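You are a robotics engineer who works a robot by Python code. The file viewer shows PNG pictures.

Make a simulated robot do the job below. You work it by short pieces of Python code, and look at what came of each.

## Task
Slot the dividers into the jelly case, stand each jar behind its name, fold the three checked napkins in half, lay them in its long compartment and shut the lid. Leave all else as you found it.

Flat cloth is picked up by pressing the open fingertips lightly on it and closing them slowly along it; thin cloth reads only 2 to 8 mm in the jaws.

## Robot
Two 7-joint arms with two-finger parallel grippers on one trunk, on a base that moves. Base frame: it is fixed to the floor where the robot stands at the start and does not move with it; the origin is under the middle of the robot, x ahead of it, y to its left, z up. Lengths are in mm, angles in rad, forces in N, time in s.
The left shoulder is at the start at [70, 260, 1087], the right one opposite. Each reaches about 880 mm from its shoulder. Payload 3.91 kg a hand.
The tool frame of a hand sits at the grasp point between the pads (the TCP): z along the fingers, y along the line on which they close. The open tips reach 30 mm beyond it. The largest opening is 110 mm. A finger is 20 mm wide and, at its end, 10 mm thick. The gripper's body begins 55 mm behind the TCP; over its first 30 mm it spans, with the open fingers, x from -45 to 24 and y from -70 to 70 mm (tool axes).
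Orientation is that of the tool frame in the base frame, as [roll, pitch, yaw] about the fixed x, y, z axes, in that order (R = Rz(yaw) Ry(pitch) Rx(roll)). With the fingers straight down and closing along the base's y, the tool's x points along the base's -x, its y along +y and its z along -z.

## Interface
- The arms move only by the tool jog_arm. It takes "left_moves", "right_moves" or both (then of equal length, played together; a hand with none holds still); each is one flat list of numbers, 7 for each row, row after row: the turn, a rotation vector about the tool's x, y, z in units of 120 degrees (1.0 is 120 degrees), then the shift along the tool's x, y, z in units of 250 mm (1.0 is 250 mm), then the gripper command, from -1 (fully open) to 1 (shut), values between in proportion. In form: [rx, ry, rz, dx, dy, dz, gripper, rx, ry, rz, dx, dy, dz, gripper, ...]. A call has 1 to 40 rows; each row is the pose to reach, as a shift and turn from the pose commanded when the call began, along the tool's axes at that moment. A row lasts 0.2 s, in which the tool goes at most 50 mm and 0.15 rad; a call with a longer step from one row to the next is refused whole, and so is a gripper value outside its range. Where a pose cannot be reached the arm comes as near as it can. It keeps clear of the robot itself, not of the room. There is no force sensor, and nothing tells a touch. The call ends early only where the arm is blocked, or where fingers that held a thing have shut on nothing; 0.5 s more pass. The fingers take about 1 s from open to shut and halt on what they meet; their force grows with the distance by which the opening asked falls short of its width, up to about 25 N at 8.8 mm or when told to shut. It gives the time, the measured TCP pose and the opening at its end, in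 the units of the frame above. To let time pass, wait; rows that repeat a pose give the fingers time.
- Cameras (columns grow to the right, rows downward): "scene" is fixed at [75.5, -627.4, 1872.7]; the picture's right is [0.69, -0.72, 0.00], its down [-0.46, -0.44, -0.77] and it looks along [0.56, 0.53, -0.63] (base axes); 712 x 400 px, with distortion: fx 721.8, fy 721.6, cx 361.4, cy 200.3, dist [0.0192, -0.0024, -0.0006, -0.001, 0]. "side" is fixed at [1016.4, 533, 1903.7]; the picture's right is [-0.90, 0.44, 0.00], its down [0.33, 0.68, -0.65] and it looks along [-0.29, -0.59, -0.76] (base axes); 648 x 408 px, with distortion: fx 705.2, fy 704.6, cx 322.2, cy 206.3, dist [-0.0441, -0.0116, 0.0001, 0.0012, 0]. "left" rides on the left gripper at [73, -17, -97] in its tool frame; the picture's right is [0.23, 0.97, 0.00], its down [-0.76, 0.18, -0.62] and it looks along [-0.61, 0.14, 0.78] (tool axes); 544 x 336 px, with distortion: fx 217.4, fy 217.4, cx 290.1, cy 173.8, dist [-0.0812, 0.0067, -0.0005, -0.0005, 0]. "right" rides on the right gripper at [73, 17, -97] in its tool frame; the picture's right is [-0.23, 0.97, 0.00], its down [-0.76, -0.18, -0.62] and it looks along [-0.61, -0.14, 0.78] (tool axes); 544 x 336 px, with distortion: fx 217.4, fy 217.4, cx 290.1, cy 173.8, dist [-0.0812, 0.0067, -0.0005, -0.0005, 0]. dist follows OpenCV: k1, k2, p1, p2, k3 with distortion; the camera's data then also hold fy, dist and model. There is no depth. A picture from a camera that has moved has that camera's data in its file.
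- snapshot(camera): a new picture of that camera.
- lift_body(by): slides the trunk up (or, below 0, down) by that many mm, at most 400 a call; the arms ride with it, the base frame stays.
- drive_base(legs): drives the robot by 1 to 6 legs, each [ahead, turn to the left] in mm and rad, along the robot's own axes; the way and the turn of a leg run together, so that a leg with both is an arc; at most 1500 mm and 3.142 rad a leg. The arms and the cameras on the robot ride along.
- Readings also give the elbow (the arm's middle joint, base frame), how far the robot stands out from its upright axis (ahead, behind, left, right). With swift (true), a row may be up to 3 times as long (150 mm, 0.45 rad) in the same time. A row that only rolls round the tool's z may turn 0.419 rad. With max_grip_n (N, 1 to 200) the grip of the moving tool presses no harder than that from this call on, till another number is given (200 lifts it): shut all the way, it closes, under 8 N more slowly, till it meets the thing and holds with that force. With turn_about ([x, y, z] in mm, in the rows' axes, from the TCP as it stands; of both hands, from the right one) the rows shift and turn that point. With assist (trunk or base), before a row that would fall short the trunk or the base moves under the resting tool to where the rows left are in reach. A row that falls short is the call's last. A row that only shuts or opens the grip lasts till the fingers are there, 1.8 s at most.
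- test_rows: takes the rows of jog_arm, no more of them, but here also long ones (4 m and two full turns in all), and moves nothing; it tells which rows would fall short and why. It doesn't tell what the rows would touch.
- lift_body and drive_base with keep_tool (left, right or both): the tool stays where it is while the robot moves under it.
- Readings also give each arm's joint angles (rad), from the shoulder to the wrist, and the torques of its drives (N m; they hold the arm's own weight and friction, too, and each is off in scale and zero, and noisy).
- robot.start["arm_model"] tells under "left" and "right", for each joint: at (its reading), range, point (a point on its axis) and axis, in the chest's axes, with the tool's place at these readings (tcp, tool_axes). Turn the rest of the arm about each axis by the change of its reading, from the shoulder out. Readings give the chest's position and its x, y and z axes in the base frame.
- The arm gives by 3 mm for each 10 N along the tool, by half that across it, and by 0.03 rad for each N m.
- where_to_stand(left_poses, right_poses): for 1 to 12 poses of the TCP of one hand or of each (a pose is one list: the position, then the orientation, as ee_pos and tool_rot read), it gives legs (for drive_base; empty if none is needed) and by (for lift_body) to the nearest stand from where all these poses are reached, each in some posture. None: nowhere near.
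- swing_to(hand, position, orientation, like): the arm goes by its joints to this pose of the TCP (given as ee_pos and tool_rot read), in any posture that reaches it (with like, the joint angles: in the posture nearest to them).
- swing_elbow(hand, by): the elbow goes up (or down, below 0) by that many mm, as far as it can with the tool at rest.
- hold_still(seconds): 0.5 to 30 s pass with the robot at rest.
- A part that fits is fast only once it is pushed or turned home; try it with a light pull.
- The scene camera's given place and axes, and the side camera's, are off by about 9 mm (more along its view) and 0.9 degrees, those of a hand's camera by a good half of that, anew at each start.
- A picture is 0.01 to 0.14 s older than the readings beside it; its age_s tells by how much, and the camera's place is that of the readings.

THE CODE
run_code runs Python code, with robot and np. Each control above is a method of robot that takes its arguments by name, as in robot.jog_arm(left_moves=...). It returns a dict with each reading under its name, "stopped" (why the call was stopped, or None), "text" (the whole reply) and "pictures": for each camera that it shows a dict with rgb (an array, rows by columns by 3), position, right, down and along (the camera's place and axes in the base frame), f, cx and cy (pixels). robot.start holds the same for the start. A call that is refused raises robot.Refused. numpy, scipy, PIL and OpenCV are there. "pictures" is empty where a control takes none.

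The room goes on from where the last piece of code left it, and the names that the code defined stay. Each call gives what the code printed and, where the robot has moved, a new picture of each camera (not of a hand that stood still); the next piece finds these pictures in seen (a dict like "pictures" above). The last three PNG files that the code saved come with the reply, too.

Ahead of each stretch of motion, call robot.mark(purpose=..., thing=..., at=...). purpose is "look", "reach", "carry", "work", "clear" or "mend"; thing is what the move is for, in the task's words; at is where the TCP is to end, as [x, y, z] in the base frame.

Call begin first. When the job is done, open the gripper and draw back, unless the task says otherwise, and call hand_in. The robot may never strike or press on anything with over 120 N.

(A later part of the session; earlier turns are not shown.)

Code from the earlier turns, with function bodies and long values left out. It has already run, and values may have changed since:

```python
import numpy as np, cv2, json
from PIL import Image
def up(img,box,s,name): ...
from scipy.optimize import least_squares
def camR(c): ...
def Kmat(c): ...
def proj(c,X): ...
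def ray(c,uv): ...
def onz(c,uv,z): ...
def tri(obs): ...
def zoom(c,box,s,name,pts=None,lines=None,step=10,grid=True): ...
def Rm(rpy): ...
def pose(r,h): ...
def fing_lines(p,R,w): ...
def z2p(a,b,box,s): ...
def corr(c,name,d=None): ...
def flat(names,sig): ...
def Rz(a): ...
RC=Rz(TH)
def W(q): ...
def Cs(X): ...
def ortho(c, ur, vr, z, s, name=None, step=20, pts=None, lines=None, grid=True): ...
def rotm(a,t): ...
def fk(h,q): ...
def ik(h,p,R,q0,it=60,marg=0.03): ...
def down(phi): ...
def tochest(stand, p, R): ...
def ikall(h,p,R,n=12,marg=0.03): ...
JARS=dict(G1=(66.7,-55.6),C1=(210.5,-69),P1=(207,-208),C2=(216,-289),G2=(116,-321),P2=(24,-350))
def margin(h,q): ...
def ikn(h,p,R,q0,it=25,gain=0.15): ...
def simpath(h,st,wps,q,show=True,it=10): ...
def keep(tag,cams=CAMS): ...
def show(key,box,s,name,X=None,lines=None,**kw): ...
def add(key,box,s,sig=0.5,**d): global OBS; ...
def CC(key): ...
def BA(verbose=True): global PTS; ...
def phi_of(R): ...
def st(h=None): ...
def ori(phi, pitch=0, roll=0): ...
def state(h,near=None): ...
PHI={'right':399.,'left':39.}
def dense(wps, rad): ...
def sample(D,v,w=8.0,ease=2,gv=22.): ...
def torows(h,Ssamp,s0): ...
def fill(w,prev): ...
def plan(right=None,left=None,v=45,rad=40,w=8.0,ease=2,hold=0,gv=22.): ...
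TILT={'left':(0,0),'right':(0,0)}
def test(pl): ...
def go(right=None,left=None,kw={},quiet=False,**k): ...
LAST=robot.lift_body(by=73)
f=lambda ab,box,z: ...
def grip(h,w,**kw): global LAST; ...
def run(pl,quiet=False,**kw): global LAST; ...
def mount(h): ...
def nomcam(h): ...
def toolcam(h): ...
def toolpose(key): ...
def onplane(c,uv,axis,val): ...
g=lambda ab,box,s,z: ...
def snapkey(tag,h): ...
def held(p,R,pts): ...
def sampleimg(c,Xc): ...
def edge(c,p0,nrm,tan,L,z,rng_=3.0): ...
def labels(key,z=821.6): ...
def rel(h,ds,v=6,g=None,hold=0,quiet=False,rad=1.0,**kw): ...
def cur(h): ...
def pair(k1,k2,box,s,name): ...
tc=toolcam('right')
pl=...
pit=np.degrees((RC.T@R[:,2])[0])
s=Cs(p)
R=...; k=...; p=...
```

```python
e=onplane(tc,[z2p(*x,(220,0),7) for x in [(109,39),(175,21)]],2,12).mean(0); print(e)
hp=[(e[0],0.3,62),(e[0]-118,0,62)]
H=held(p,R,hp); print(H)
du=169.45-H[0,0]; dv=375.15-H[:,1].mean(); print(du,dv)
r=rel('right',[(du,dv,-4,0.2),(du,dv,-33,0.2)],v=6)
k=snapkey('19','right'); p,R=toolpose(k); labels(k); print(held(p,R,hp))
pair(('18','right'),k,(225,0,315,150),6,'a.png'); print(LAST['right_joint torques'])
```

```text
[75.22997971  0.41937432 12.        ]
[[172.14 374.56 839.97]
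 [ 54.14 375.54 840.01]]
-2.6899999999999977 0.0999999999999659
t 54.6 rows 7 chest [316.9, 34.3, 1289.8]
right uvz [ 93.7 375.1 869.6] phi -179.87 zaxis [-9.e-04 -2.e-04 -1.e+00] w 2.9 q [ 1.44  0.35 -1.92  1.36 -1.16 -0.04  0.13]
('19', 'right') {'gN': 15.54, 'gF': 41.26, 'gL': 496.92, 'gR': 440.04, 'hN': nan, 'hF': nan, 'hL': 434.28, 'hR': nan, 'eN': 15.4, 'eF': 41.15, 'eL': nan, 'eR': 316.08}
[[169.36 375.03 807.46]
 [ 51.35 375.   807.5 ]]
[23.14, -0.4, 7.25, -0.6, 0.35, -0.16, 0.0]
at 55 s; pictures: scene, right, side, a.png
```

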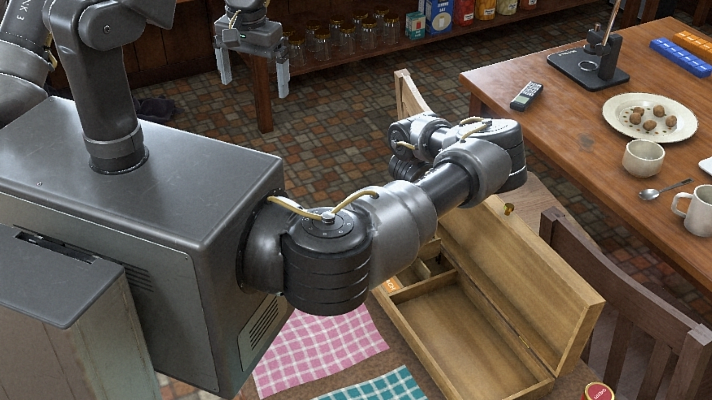

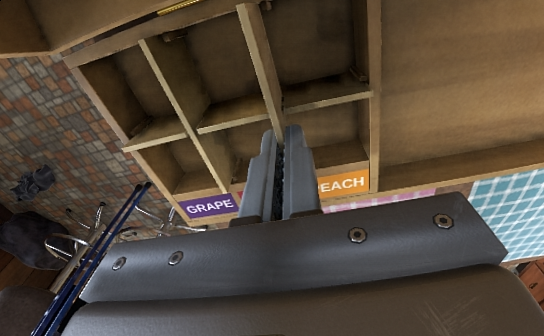

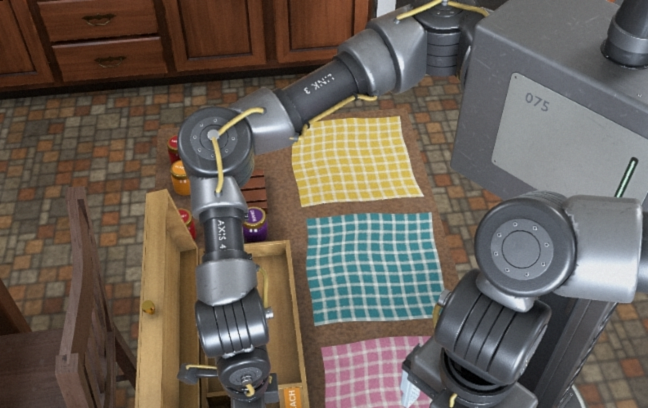

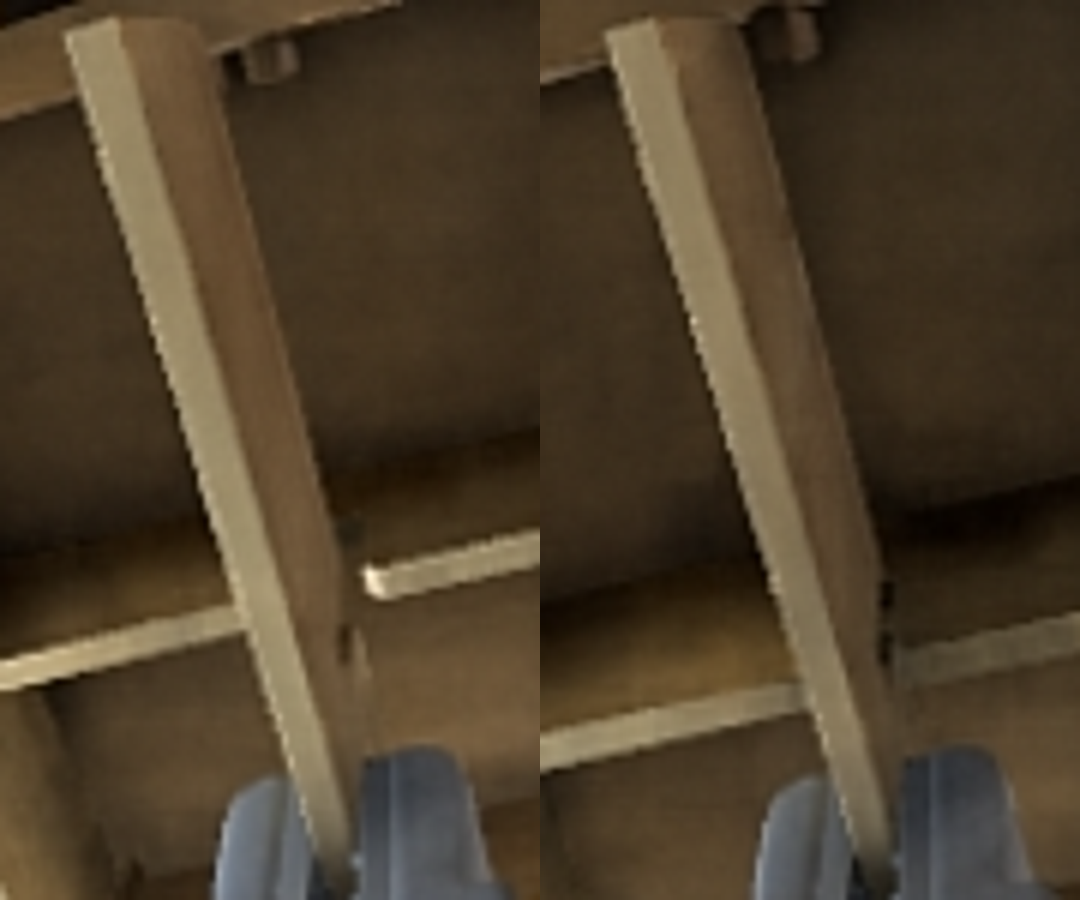

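```python
robot.mark(purpose="work",thing="second short divider",at=list(W((93.7,375.1,846.5))))
r=rel('right',[(0,0,-25.7)],v=6,hold=1)
k=snapkey('20','right'); p,R=toolpose(k); labels(k); print(held(p,R,hp)); print(LAST['right_joint torques'])
def multi(items,name,s=6,half=36):
    ims=[]
    for key,(u,v),z in items:
        im=ortho(CC(key),(u-half,u+half),(v-half,v+half),z,s); im=np.ascontiguousarray(im)
        cv2.circle(im,(half*s,half*s),int(23.5*s),(0,255,0),1); cv2.drawMarker(im,(half*s,half*s),(0,255,0),cv2.MARKER_CROSS,10,1); cv2.putText(im,str(key),(4,14),0,0.45,(0,255,0)); ims.append(im)
    while len(ims)%3: ims.append(ims[0]*0)
    Image.fromarray(np.vstack([np.hstack(ims[i:i+3]) for i in range(0,len(ims),3)])).save(name)
multi([(k_,(67.2,-54),840.4) for k_ in [('3','right'),('4','right'),('12','right'),('16','right'),('1','right'),('0','side')]]+[(k_,(24,-349),840.4) for k_ in [('16','right'),('0','side'),('11','right')]],'a.png')
multi([(k_,JARS[j],840.4) for j in ('C1','P1','C2') for k_ in [('1','right'),('2','right'),('0','side')]],'b.png')
```

```text
t 56.1 rows 7 chest [315.8, 34.2, 1290.0]
right uvz [ 93.3 374.9 846.8] phi -179.81 zaxis [-9.e-04  3.e-04 -1.e+00] w 2.9 q [ 1.4   0.33 -1.93  1.31 -1.13 -0.05  0.1 ]
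('20', 'right') {'gN': nan, 'gF': 41.03, 'gL': 496.73, 'gR': 440.61, 'hN': nan, 'hF': nan, 'hL': nan, 'hR': nan, 'eN': 17.55, 'eF': 41.11, 'eL': nan, 'eR': 316.17}
[[168.95 375.03 784.56]
 [ 50.95 374.92 784.6 ]]
[20.16, -0.17, 6.4, -0.1, 0.56, 0.12, 0.04]
at 56 s; pictures: scene, right, side, a.png, b.png
```

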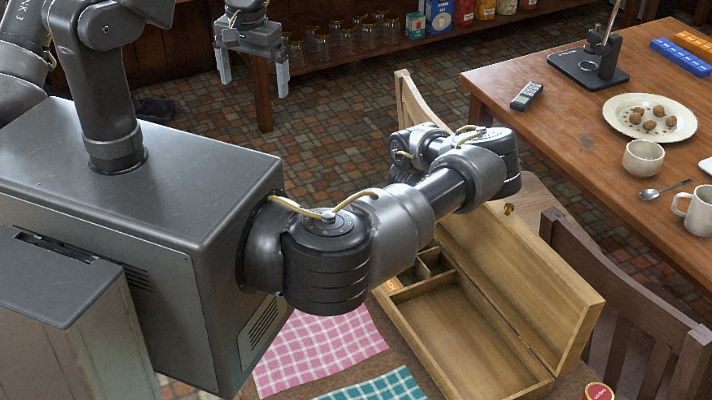

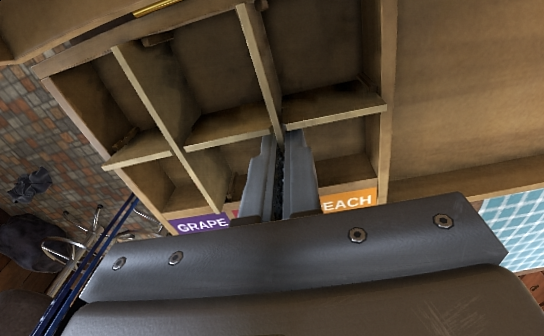

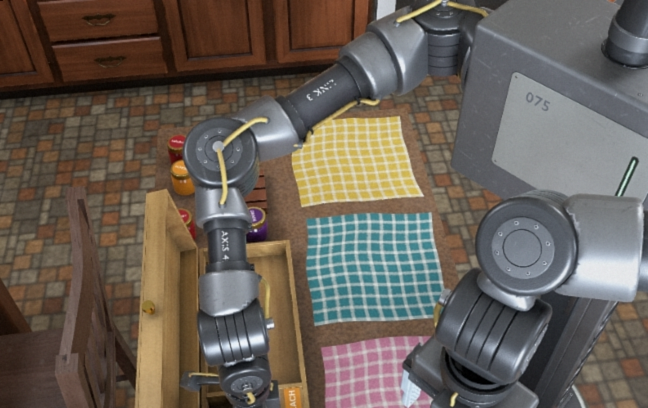

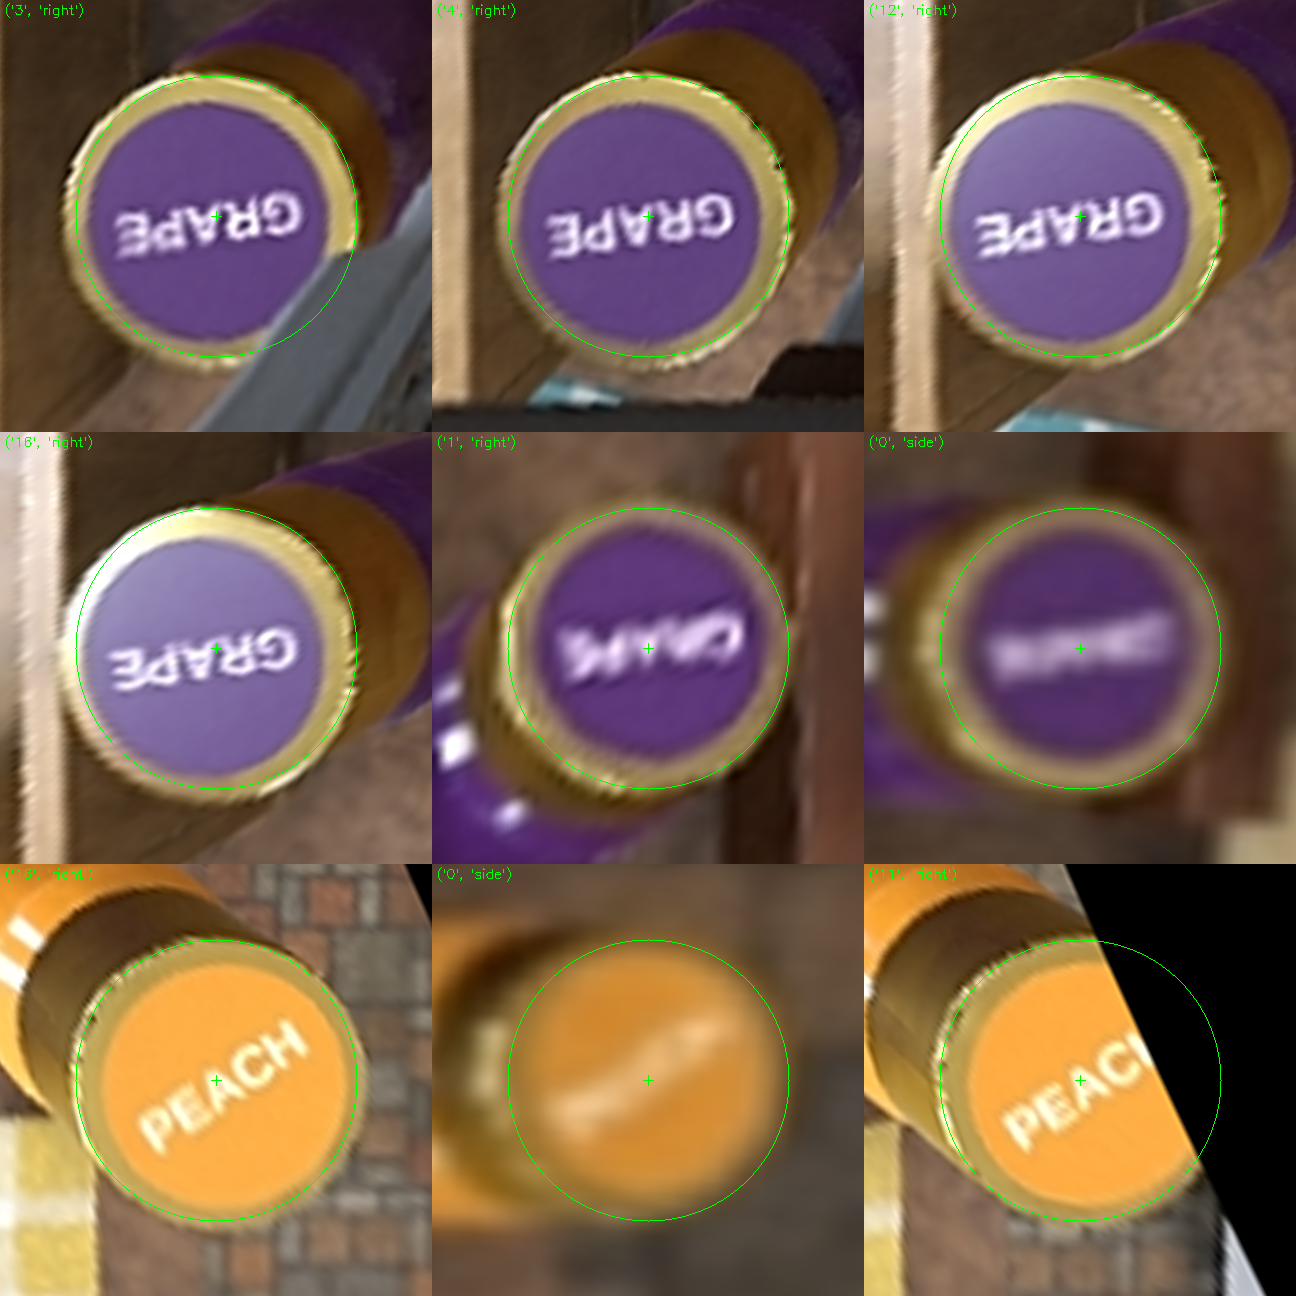

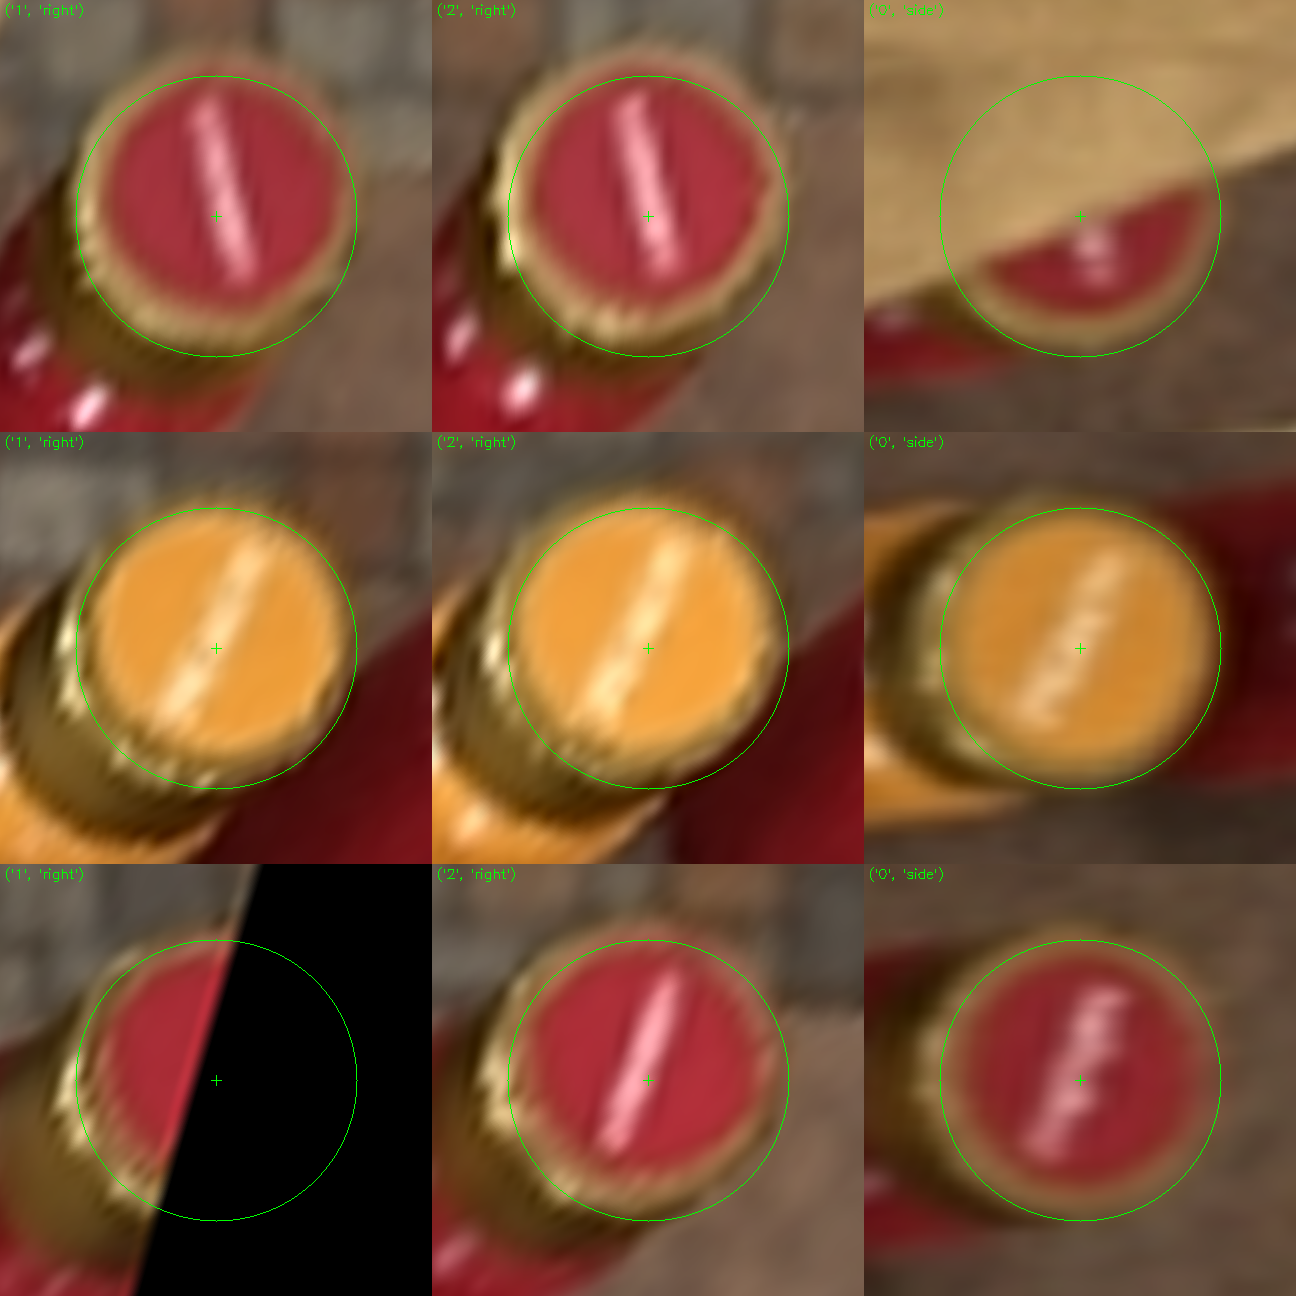

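```python
ZJ=841.5
def findjar(key,uv0,z=ZJ,r0=20.0):
    c=CC(key); cen=np.array(uv0,float)
    for it,rg in enumerate((6,3.5,2.5)):
        P_=[]
        inner,_=sampleimg(c,np.array([[cen[0]+r*np.cos(a),cen[1]+r*np.sin(a),z] for r in(9,12,14) for a in np.linspace(0,6.28,24)]))
        ch=lambda I:I/(I.sum(-1,keepdims=True)+30)
        col=np.median(ch(inner),0)
        for a in np.linspace(0,2*np.pi,72,endpoint=False):
            rs=np.linspace(r0-rg,r0+min(rg,3.5),40); X=np.c_[cen[0]+rs*np.cos(a),cen[1]+rs*np.sin(a),np.full(40,z)]
            I,ok=sampleimg(c,X)
            if not ok.all(): continue
            d=np.linalg.norm(ch(I)-col,axis=1)
            if d[:4].mean()>0.05 or d.max()<0.05: continue
            g_=np.gradient(np.linalg.norm(I-I[:4].mean(0),axis=1)); th=(d[:4].mean()+min(d.max(),np.median(d[-10:])))/2; i=np.argmax(d>max(th,0.03))
            P_.append(X[i,:2])
        P_=np.array(P_)
        s=least_squares(lambda x:np.r_[np.linalg.norm(P_-x[:2],axis=1)-x[2],(x[2]-r0)*2],[*cen,r0],loss='cauchy',f_scale=0.4); cen=s.x[:2]
    print(key,'jar',cen.round(1),'r',s.x[2].round(1),'n',len(P_),'inl',(np.abs(s.fun)<0.6).sum()); return cen
for k_ in [('4','right'),('12','right'),('1','right'),('0','side')]: findjar(k_,(67,-54))
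findjar(('16','right'),(24,-349));findjar(('0','side'),(24,-349));findjar(('0','side'),(116,-320));findjar(('0','side'),(216,-289));findjar(('0','side'),(208,-207));findjar(('1','right'),(213,-69))
robot.mark(purpose="clear",thing="second short divider",at=list(W((93.5,375,895))))
r=grip('right',16)
robot.mark(purpose="reach",thing="grape jar",at=list(W((66.8,-53.5,861))))
TILT['right']=(0,0); s=state('right',180)
pl=plan(right=[(s[0],s[1],875,180,0,0,18),(s[0],s[1],912,178,0,0,26),(85,150,920,135,0,0,66),(66.8,-53.5,915,90,0,0,68),(66.8,-53.5,886,90,0,0,68)],rad=[5,25,100,25],v=45); test(pl)
r=run(pl)
k=snapkey('21','right'); cen=findjar(k,(66.8,-53.5))
```

```text
('4', 'right') jar [ 66.9 -53.5] r 19.9 n 72 inl 73
('12', 'right') jar [ 66.8 -53.6] r 20.0 n 72 inl 73
('1', 'right') jar [ 67.5 -53.6] r 19.4 n 30 inl 30
Traceback (most recent call last):
  File "code44", line 21, in <module>
    for k_ in [('4','right'),('12','right'),('1','right'),('0','side')]: findjar(k_,(67,-54))
                                                                         ~~~~~~~^^^^^^^^^^^^^
  File "code44", line 19, in findjar
    s=least_squares(lambda x:np.r_[np.linalg.norm(P_-x[:2],axis=1)-x[2],(x[2]-r0)*2],[*cen,r0],loss='cauchy',f_scale=0.4); cen=s.x[:2]
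  File "code44", line 19, in <lambda>
    s=least_squares(lambda x:np.r_[np.linalg.norm(P_-x[:2],axis=1)-x[2],(x[2]-r0)*2],[*cen,r0],loss='cauchy',f_scale=0.4); cen=s.x[:2]
                                                  ~~^~~~~~
ValueError: operands could not be broadcast together with shapes (0,) (2,)
at 56 s; pictures: none, as the robot has not moved
```

```python
findjar(('16','right'),(24,-349))
robot.mark(purpose="clear",thing="second short divider",at=list(W((93.5,375,895))))
r=grip('right',16)
robot.mark(purpose="reach",thing="grape jar",at=list(W((66.8,-53.5,861))))
TILT['right']=(0,0); s=state('right',180)
pl=plan(right=[(s[0],s[1],875,180,0,0,18),(s[0],s[1],912,178,0,0,26),(85,150,920,135,0,0,66),(66.8,-53.5,915,90,0,0,68),(66.8,-53.5,886,90,0,0,68)],rad=[5,25,100,25],v=45); test(pl)
r=run(pl)
k=snapkey('21','right'); cen=findjar(k,(66.8,-53.5))
```

```text
('16', 'right') jar [  23.8 -349.8] r 20.4 n 72 inl 72
right uvz [ 93.1 375.1 843.8] phi -179.79 zaxis [-7.e-04  3.e-04 -1.e+00] w 15.8 q [ 1.39  0.33 -1.93  1.3  -1.12 -0.06  0.1 ]
15 rows: every row is in reach
t 60.6 rows 15 chest [316.6, 34.3, 1288.6]
right uvz [ 65.9 -53.3 887.6] phi 89.96 zaxis [-3.e-04  1.e-04 -1.e+00] w 68.2 q [ 1.36  1.53 -1.95  2.15 -1.06 -0.32  1.22]
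('21', 'right') jar [ 67.  -52.8] r 19.9 n 72 inl 73
at 61 s; pictures: scene, right, side
```

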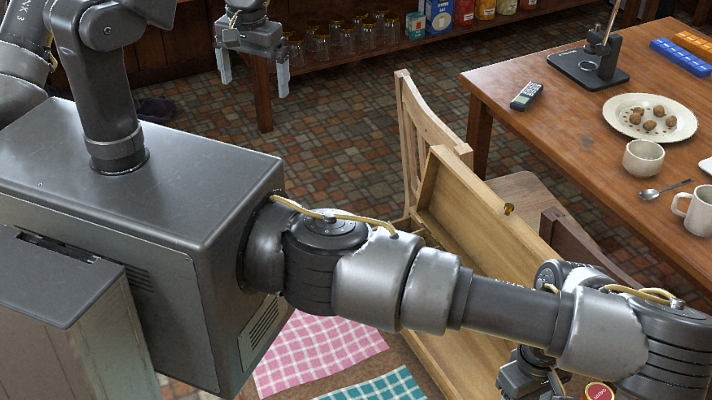

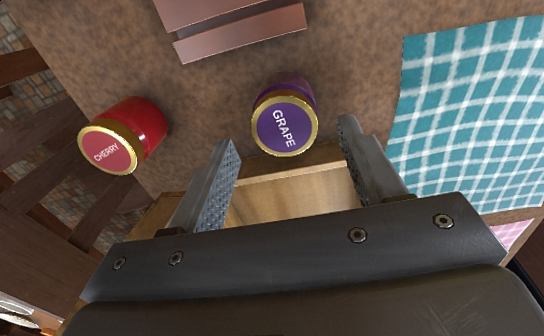

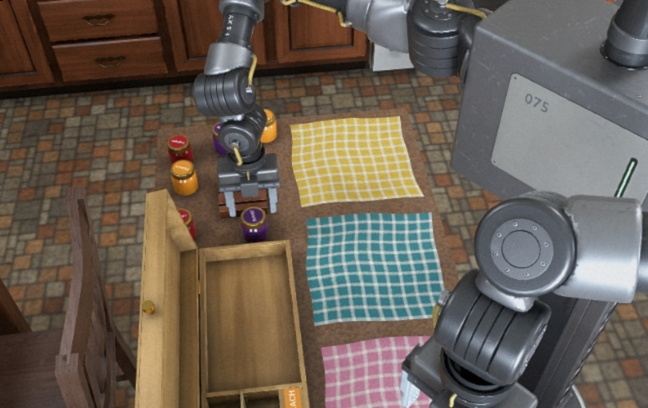

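```python
JARS['C1']=tuple(findjar(k,(213,-69)))
r=go(right=[(66.9,-53.1,876,90,0,0,64),(66.9,-53.1,860.7,90,0,0,60)],v=14,rad=5)
r=grip('right',0)
def inhand(k):
    p,R=toolpose(k); s=Cs(p); cen=findjar(k,s[:2],z=s[2]-19.2)
    q=R.T@(W([cen[0],cen[1],s[2]-19.2])-p); print('in hand',q.round(1)); return q
k=snapkey('22','right'); q=inhand(k)
```

```text
('21', 'right') jar [213.6 -67.9] r 19.9 n 72 inl 73
t 61.7 rows 4 chest [316.7, 34.2, 1288.6]
right uvz [ 66.4 -53.1 860.3] phi 89.98 zaxis [-0.e+00  6.e-04 -1.e+00] w 61.4 q [ 1.29  1.49 -1.99  2.09 -0.96 -0.34  1.18]
right uvz [ 66.8 -53.3 860.1] phi 89.93 zaxis [-1.3e-03  6.0e-04 -1.0e+00] w 47.5 q [ 1.29  1.49 -1.99  2.09 -0.96 -0.34  1.18]
('22', 'right') jar [ 66.9 -52.4] r 20.1 n 72 inl 73
in hand [-1.  -0.  19.2]
at 63 s; pictures: scene, right, side
```

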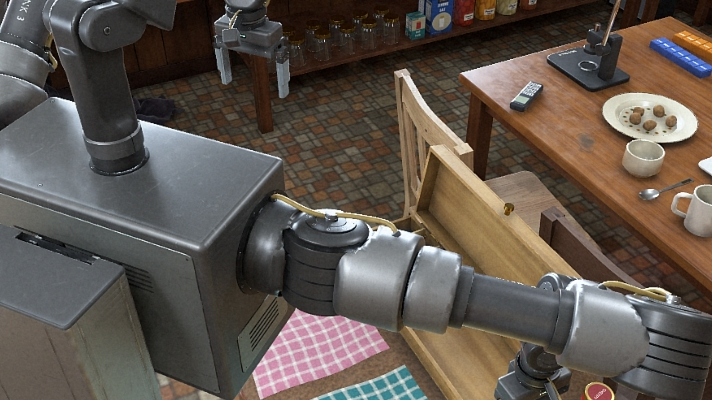

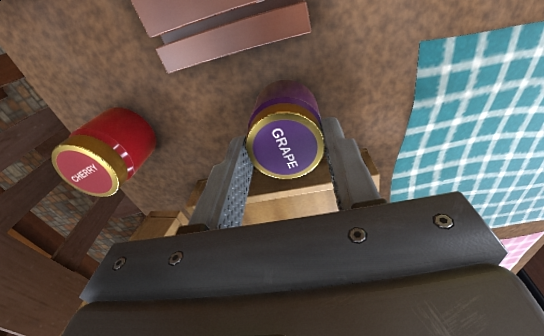

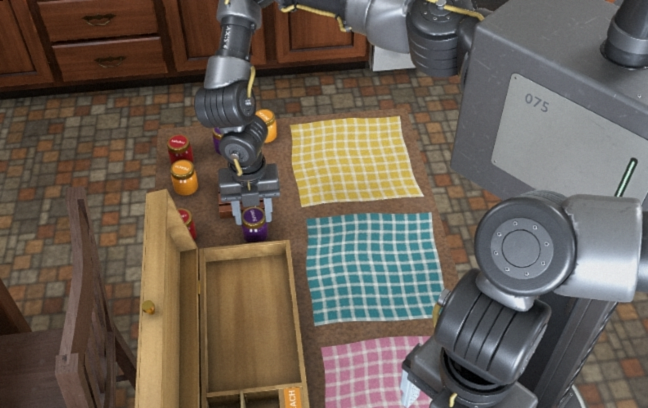

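```python
CELL={'Gb':(141.5,468.1),'Cb':(141.5,406.1),'Pb':(141.5,344.1),'Gf':(79.6,468.1),'Cf':(79.6,406.1),'Pf':(79.6,344.1)}
def tcp_for(cell,q,phi): 
    o=RC.T@ori(phi)@np.array([q[0],q[1],0]); return np.array(CELL[cell])-o[:2]
t=tcp_for('Gb',q,90); s=state('right',90)
robot.mark(purpose="carry",thing="grape jar",at=list(W((*t,866))))
pl=plan(right=[(s[0],s[1],885),(s[0]+2,s[1]+3,935),(115,250,938),(t[0],t[1],938),(t[0],t[1],924)],rad=[8,25,80,12],v=38); test(pl)
r=run(pl)
k=snapkey('23','right'); q=inhand(k); labels(k); p,R=toolpose(k); print(held(p,R,[(q[0],q[1],81)]))
ortho(CC(k),(20,185),(380,510),834.6,5,'b.png',step=10)
```

```text
18 rows: every row is in reach
t 67.1 rows 18 chest [317.2, 34.0, 1289.9]
right uvz [141.9 468.  922.3] phi 89.93 zaxis [ 0.0042 -0.0026 -1.    ] w 47.5 q [ 1.52  0.04 -2.02  0.73 -1.22  0.29  1.44]
('23', 'right') jar [142.  468.6] r 20.1 n 72 inl 73
in hand [-0.9 -0.  19.2]
('23', 'right') {'gN': 16.13, 'gF': 41.97, 'gL': 496.1, 'gR': 440.38, 'hN': nan, 'hF': nan, 'hL': 434.32, 'hR': nan, 'eN': nan, 'eF': nan, 'eL': nan, 'eR': nan}
[[142.31 468.42 841.25]]
at 67 s; pictures: scene, right, side, b.png
```

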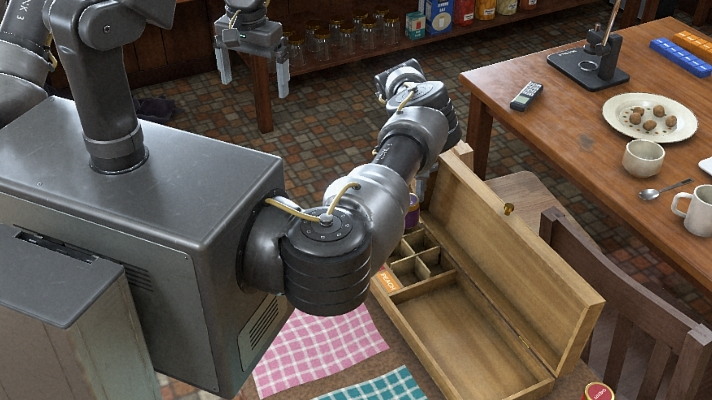

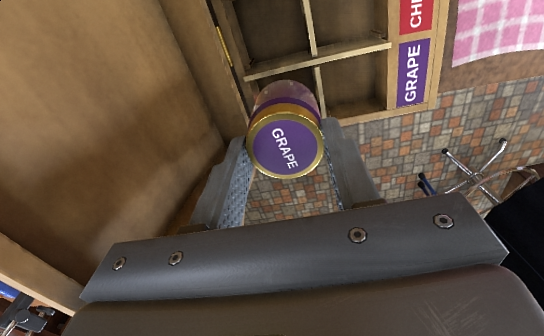

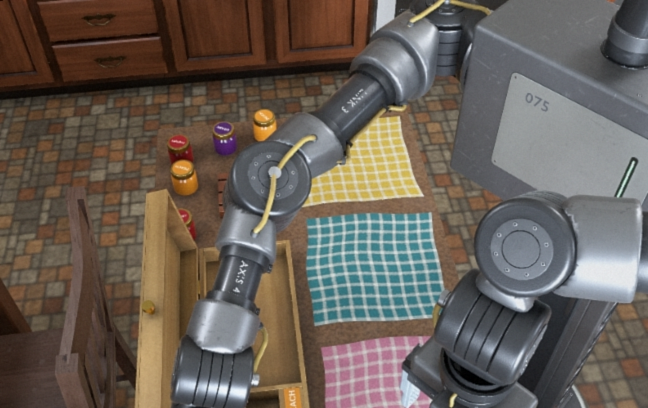

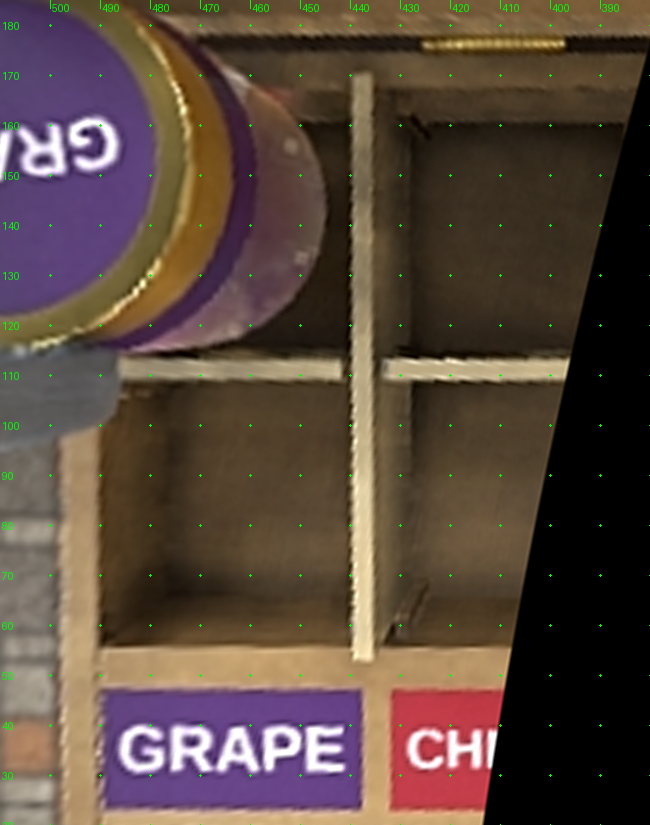

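```python
s=state('right',90)
pl=plan(right=[(s[0]-0.3,s[1]-0.2,880,90,0,0),(s[0]-0.3,s[1]-0.2,865,90,0,0)],v=12,rad=3); test(pl)
r=run(pl)
k=snapkey('24','right'); q=inhand(k); print(LAST['right_joint torques'])
```

```text
7 rows: every row is in reach
t 68.8 rows 7 chest [315.9, 34.2, 1290.0]
right uvz [141.1 467.1 867. ] phi 89.93 zaxis [-3.2e-03  6.0e-04 -1.0e+00] w 47.5 q [ 1.4  -0.04 -2.1   0.53 -1.14  0.35  1.38]
('24', 'right') jar [141.3 467.9] r 20.2 n 72 inl 73
in hand [-0.9 -0.  19.2]
[24.29, -1.18, 2.97, -2.67, 0.61, -0.08, 0.1]
at 69 s; pictures: scene, right, side
```

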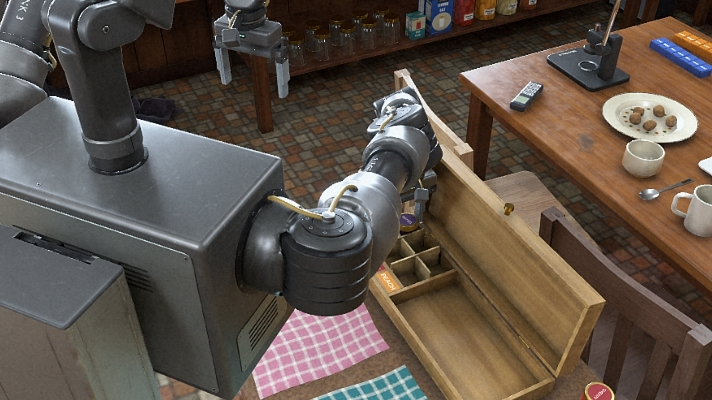

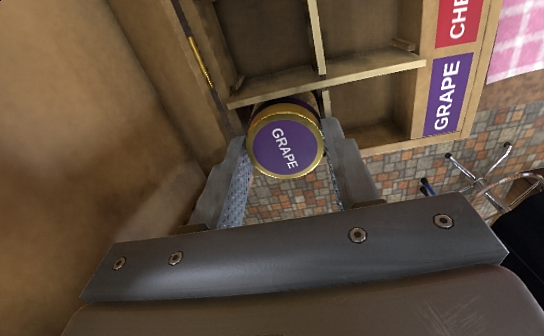

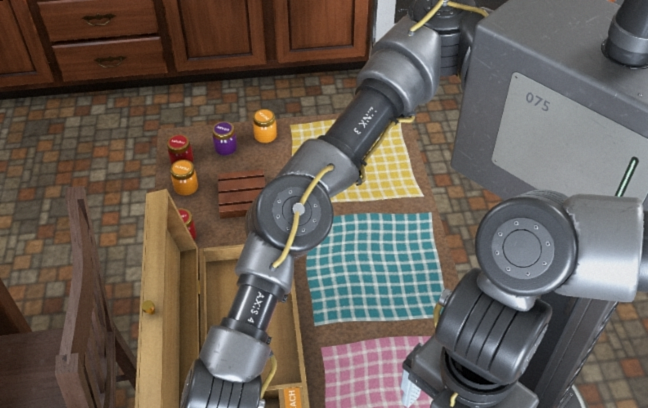

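```python
def release_and_go(thing,nxt,via,xy,phi,zh=886):
    s=state('right',PHI['right'])
    robot.mark(purpose="clear",thing=thing,at=list(W((s[0],s[1],905))))
    grip('right',57)
    robot.mark(purpose="reach",thing=nxt,at=list(W((*xy,860.5))))
    s=state('right',PHI['right']); f=PHI['right']
    wp=[(s[0],s[1],882,f,0,0,57),(s[0],s[1],908,f,0,0,60)]+[tuple(x)+(0,0,66) for x in via]+[(xy[0],xy[1],908,phi,0,0,68),(xy[0],xy[1],zh,phi,0,0,68)]
    pl=plan(right=wp,rad=[4,20]+[45]*len(via)+[18],v=45)
    r=robot.test_rows(right_moves=torows('right',*pl['right'])); print(r['text'])
    if 'every row' in r['text']: return run(pl)
r=release_and_go("grape jar","cherry jar",[(125,150,912,90),(135,-72,912,90)],JARS['C1'],90)
k=snapkey('25','right'); cen=findjar(k,JARS['C1'])
```

```text
right uvz [141.  467.7 865.3] phi 89.97 zaxis [-4.7e-03  3.0e-04 -1.0e+00] w 57.5 q [ 1.4  -0.04 -2.11  0.52 -1.14  0.36  1.38]
every row is in reach
t 74.1 rows 17 chest [316.8, 34.3, 1289.4]
right uvz [213.9 -68.  886.8] phi 89.98 zaxis [ 2.e-03 -9.e-04 -1.e+00] w 66.5 q [ 1.47  1.37 -1.97  1.57 -1.07 -0.02  0.88]
('25', 'right') jar [213.3 -68.2] r 19.9 n 61 inl 62
at 74 s; pictures: scene, right, side
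```

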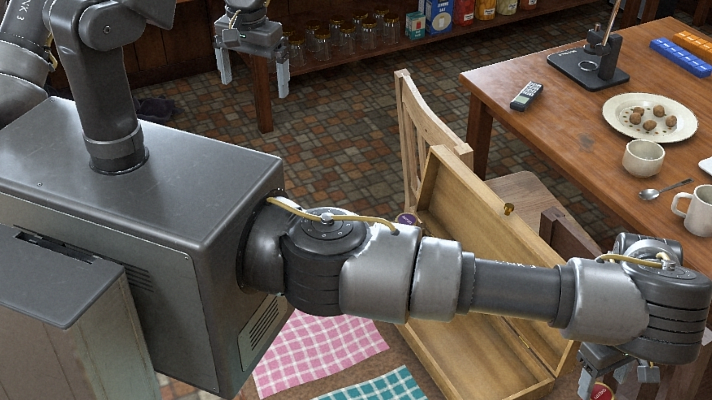

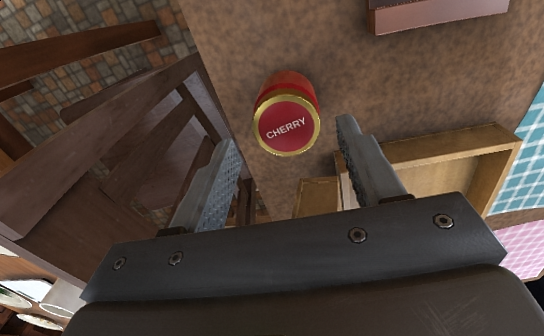

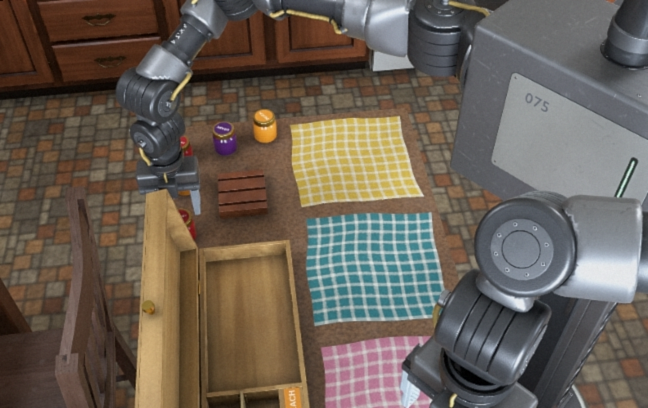

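```python
def pick(cen,phi,tag):
    go(right=[(cen[0],cen[1],876,phi,0,0,64),(cen[0],cen[1],860.3,phi,0,0,60)],v=14,rad=5)
    grip('right',0)
    assert 45<LAST['right_gripper_width']<50
    return inhand(snapkey(tag,'right'))
def carry(thing,cell,q,phi,via,tag,zc=940):
    t=tcp_for(cell,q,phi); s=state('right',PHI['right']); f=PHI['right']
    robot.mark(purpose="carry",thing=thing,at=list(W((*t,866.5))))
    pl=plan(right=[(s[0],s[1],880,f,0,0),(s[0],s[1],zc-8,f)]+via+[(t[0],t[1],zc,phi),(t[0],t[1],924,phi)],rad=[6,28]+[45]*len(via)+[12],v=40)
    r=robot.test_rows(right_moves=torows('right',*pl['right'])); print(r['text']); assert 'every row' in r['text']
    run(pl); k=snapkey(tag,'right'); q=inhand(k); labels(k); p,R=toolpose(k); H=held(p,R,[(q[0],q[1],81)])[0]; print('bottom',H,'cell',CELL[cell]); return H
def lower(cell,H,tag,z=866.2):
    d=np.array(CELL[cell])-H[:2]; s=state('right',PHI['right']); assert np.abs(d).max()<6
    rel('right',[(d[0],d[1],-5),(d[0],d[1],z-s[2])],v=12,rad=2)
    inhand(snapkey(tag,'right')); print(LAST['right_joint torques'])
q=pick(cen,90,'26')
H=carry("cherry jar",'Cb',q,90,[(133,-72,938,90),(125,200,940,90)],'27')
```

```text
t 75.4 rows 4 chest [316.7, 34.3, 1290.3]
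right uvz [212.5 -68.  860.7] phi 89.98 zaxis [ 2.e-03  3.e-04 -1.e+00] w 61.0 q [ 1.44  1.34 -2.05  1.54 -0.96 -0.01  0.89]
right uvz [213.2 -68.5 860.7] phi 89.97 zaxis [ 1.e-04  5.e-04 -1.e+00] w 47.6 q [ 1.44  1.34 -2.05  1.53 -0.96 -0.01  0.89]
('26', 'right') jar [213.1 -68.2] r 20.0 n 53 inl 54
in hand [-0.3  0.2 19.2]
every row is in reach
t 80.6 rows 18 chest [317.1, 34.0, 1292.0]
right uvz [142.1 406.5 923.5] phi 89.98 zaxis [-1.e-04  6.e-04 -1.e+00] w 47.6 q [ 1.53  0.27 -1.92  1.12 -1.22  0.12  1.56]
('27', 'right') jar [142.1 406.6] r 20.2 n 72 inl 73
in hand [-0.1  0.1 19.2]
('27', 'right') {'gN': 15.6, 'gF': 41.46, 'gL': 497.21, 'gR': 440.67, 'hN': 15.45, 'hF': 41.35, 'hL': 434.61, 'hR': 378.7, 'eN': nan, 'eF': nan, 'eL': 372.81, 'eR': nan}
bottom [142.11 406.62 842.42] cell (141.5, 406.1)
at 81 s; pictures: scene, right, side
```

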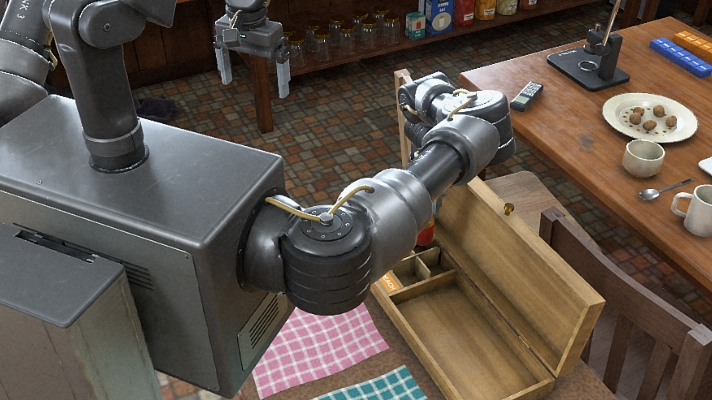

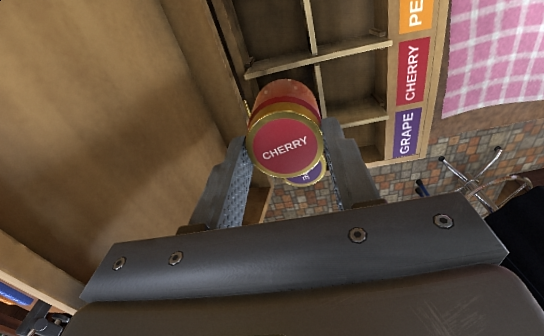

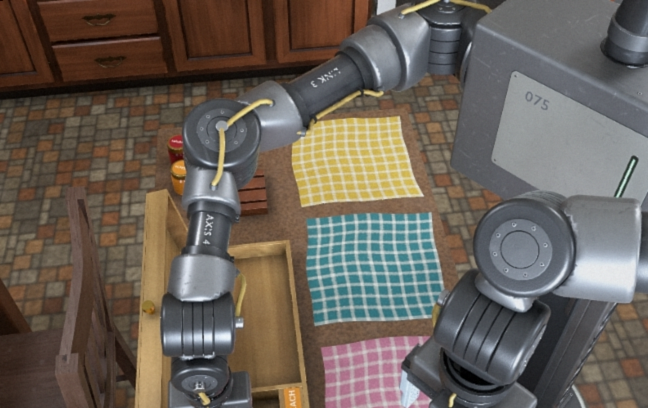

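```python
lower('Cb',H,'28')
assert abs(state('right')[2]-866.5)<2
JARS['P1']=(208.5,-207)
r=release_and_go("cherry jar","peach jar",[(125,120,912,90),(135,-80,912,90)],JARS['P1'],90)
k=snapkey('29','right'); cen=findjar(k,JARS['P1'])
```

```text
t 82.3 rows 6 chest [316.6, 34.4, 1292.1]
right uvz [140.8 406.3 867.4] phi 89.96 zaxis [ 0.0013  0.0025 -1.    ] w 47.6 q [ 1.43  0.24 -1.95  1.01 -1.14  0.09  1.5 ]
('28', 'right') jar [140.8 406.4] r 20.2 n 62 inl 63
in hand [-0.2  0.  19.2]
[24.38, 0.54, 6.09, -1.45, 0.05, -0.11, 0.09]
right uvz [141.1 406.3 866. ] phi 89.93 zaxis [ 3.0e-04  2.4e-03 -1.0e+00] w 57.6 q [ 1.42  0.24 -1.95  1.01 -1.14  0.09  1.5 ]
every row is in reach
t 87.2 rows 18 chest [316.8, 34.3, 1290.5]
right uvz [ 208.8 -207.6  888.4] phi 89.99 zaxis [-3.0e-04 -3.4e-03 -1.0e+00] w 66.6 q [ 1.4   1.57 -1.96  1.4  -1.02  0.09  0.53]
('29', 'right') jar [ 208.3 -207.1] r 20.4 n 72 inl 72
at 87 s; pictures: scene, right, side
```

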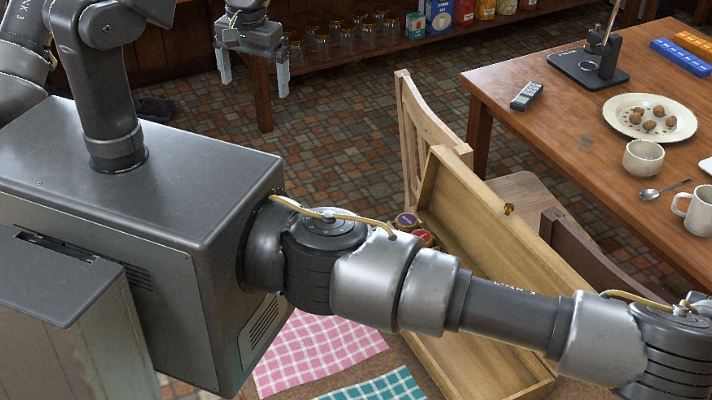

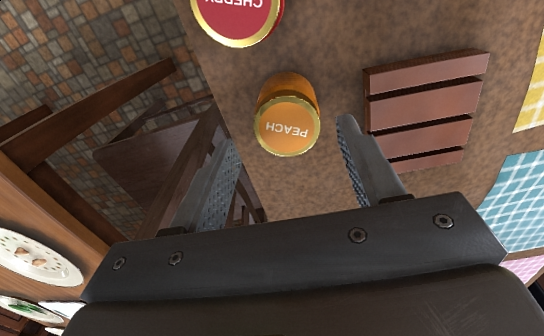

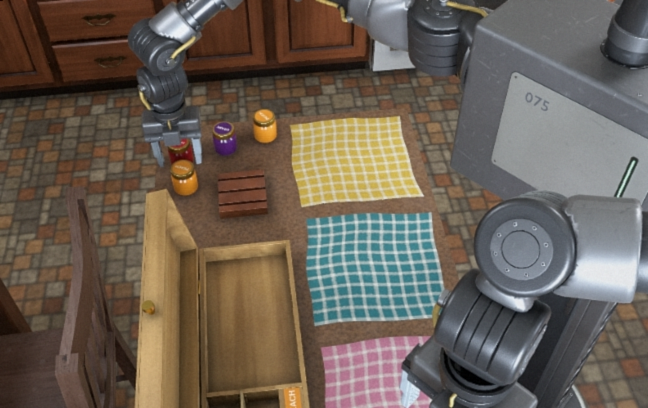

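```python
JARS['C2']=tuple(findjar(k,(217,-288)))
q=pick(cen,90,'30')
H=carry("peach jar",'Pb',q,90,[(135,-85,938,90),(125,150,940,90)],'31')
```

```text
('29', 'right') jar [ 217.1 -288.6] r 20.1 n 35 inl 36
t 88.8 rows 5 chest [316.7, 34.1, 1290.5]
right uvz [ 209.1 -207.2  860. ] phi 89.99 zaxis [-4.0e-04 -2.6e-03 -1.0e+00] w 59.6 q [ 1.32  1.52 -2.    1.36 -0.9   0.12  0.56]
right uvz [ 208.6 -206.8  860.5] phi 90.0 zaxis [-0.0034 -0.0027 -1.    ] w 47.5 q [ 1.32  1.52 -2.    1.36 -0.91  0.12  0.56]
('30', 'right') jar [ 208.8 -206.9] r 20.5 n 68 inl 68
in hand [-0.1 -0.2 19.2]
every row is in reach
t 94.6 rows 19 chest [316.7, 34.4, 1290.5]
right uvz [140.7 342.9 924.6] phi 90.0 zaxis [ 8.0e-04  5.7e-03 -1.0e+00] w 47.5 q [ 1.54  0.47 -1.9   1.41 -1.22  0.03  1.63]
('31', 'right') jar [141.1 343.1] r 20.4 n 72 inl 72
in hand [-0.2 -0.1 19.2]
('31', 'right') {'gN': 15.48, 'gF': 41.34, 'gL': 497.65, 'gR': 440.98, 'hN': 15.26, 'hF': 41.23, 'hL': 435.21, 'hR': 379.09, 'eN': 15.07, 'eF': 41.06, 'eL': 373.13, 'eR': 317.06}
bottom [141.15 343.48 843.51] cell (141.5, 344.1)
at 95 s; pictures: scene, right, side
```

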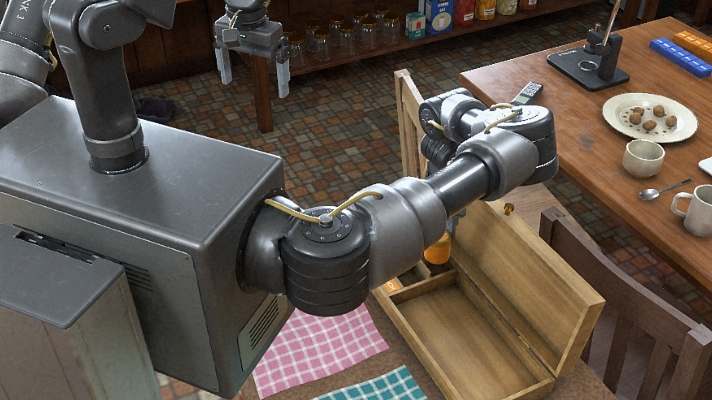

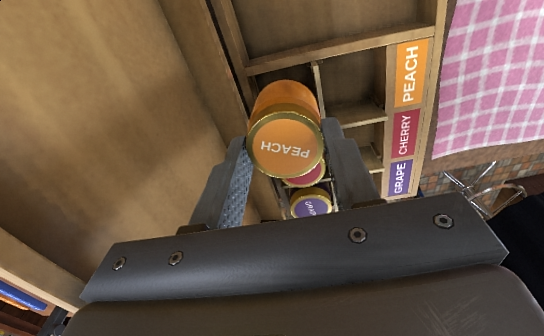

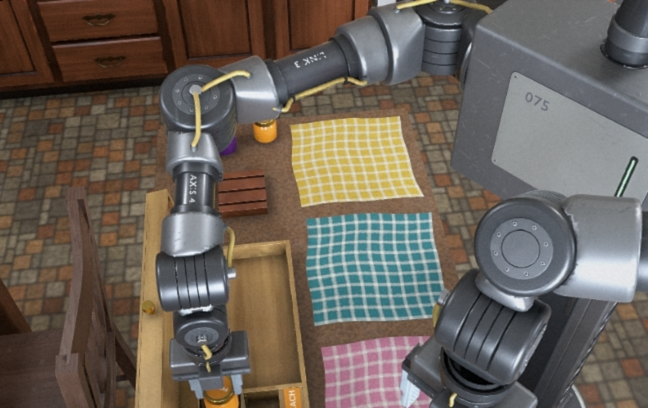

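```python
lower('Pb',H-np.array([0,0.9,0]),'32',z=866.4)
assert abs(state('right')[2]-866.5)<2
JARS['G2']=(116.5,-319.5)
r=release_and_go("peach jar","second grape jar",[(120,0,912,112)],JARS['G2'],135)
k=snapkey('33','right'); cen=findjar(k,JARS['G2'])
```

```text
t 96.2 rows 6 chest [316.5, 34.5, 1290.3]
right uvz [141.3 345.  867.6] phi 89.99 zaxis [ 0.0019  0.0071 -1.    ] w 47.5 q [ 1.45  0.43 -1.96  1.3  -1.11  0.01  1.58]
('32', 'right') jar [141.8 345.4] r 20.5 n 72 inl 72
in hand [-0.3 -0.2 19.2]
[22.75, 0.63, 6.63, -0.56, 0.12, 0.08, 0.12]
right uvz [141.1 344.  866.1] phi 89.99 zaxis [ 0.0014  0.0062 -1.    ] w 57.5 q [ 1.45  0.43 -1.96  1.3  -1.11  0.    1.58]
every row is in reach
t 101.2 rows 18 chest [316.8, 34.1, 1289.1]
right uvz [ 117.3 -319.4  888.6] phi 134.93 zaxis [ 4.0e-04 -3.7e-03 -1.0e+00] w 66.5 q [ 1.56  1.89 -2.11  1.47 -1.03  0.05 -0.51]
('33', 'right') jar [ 117.8 -318.4] r 19.9 n 72 inl 73
at 101 s; pictures: scene, right, side
```

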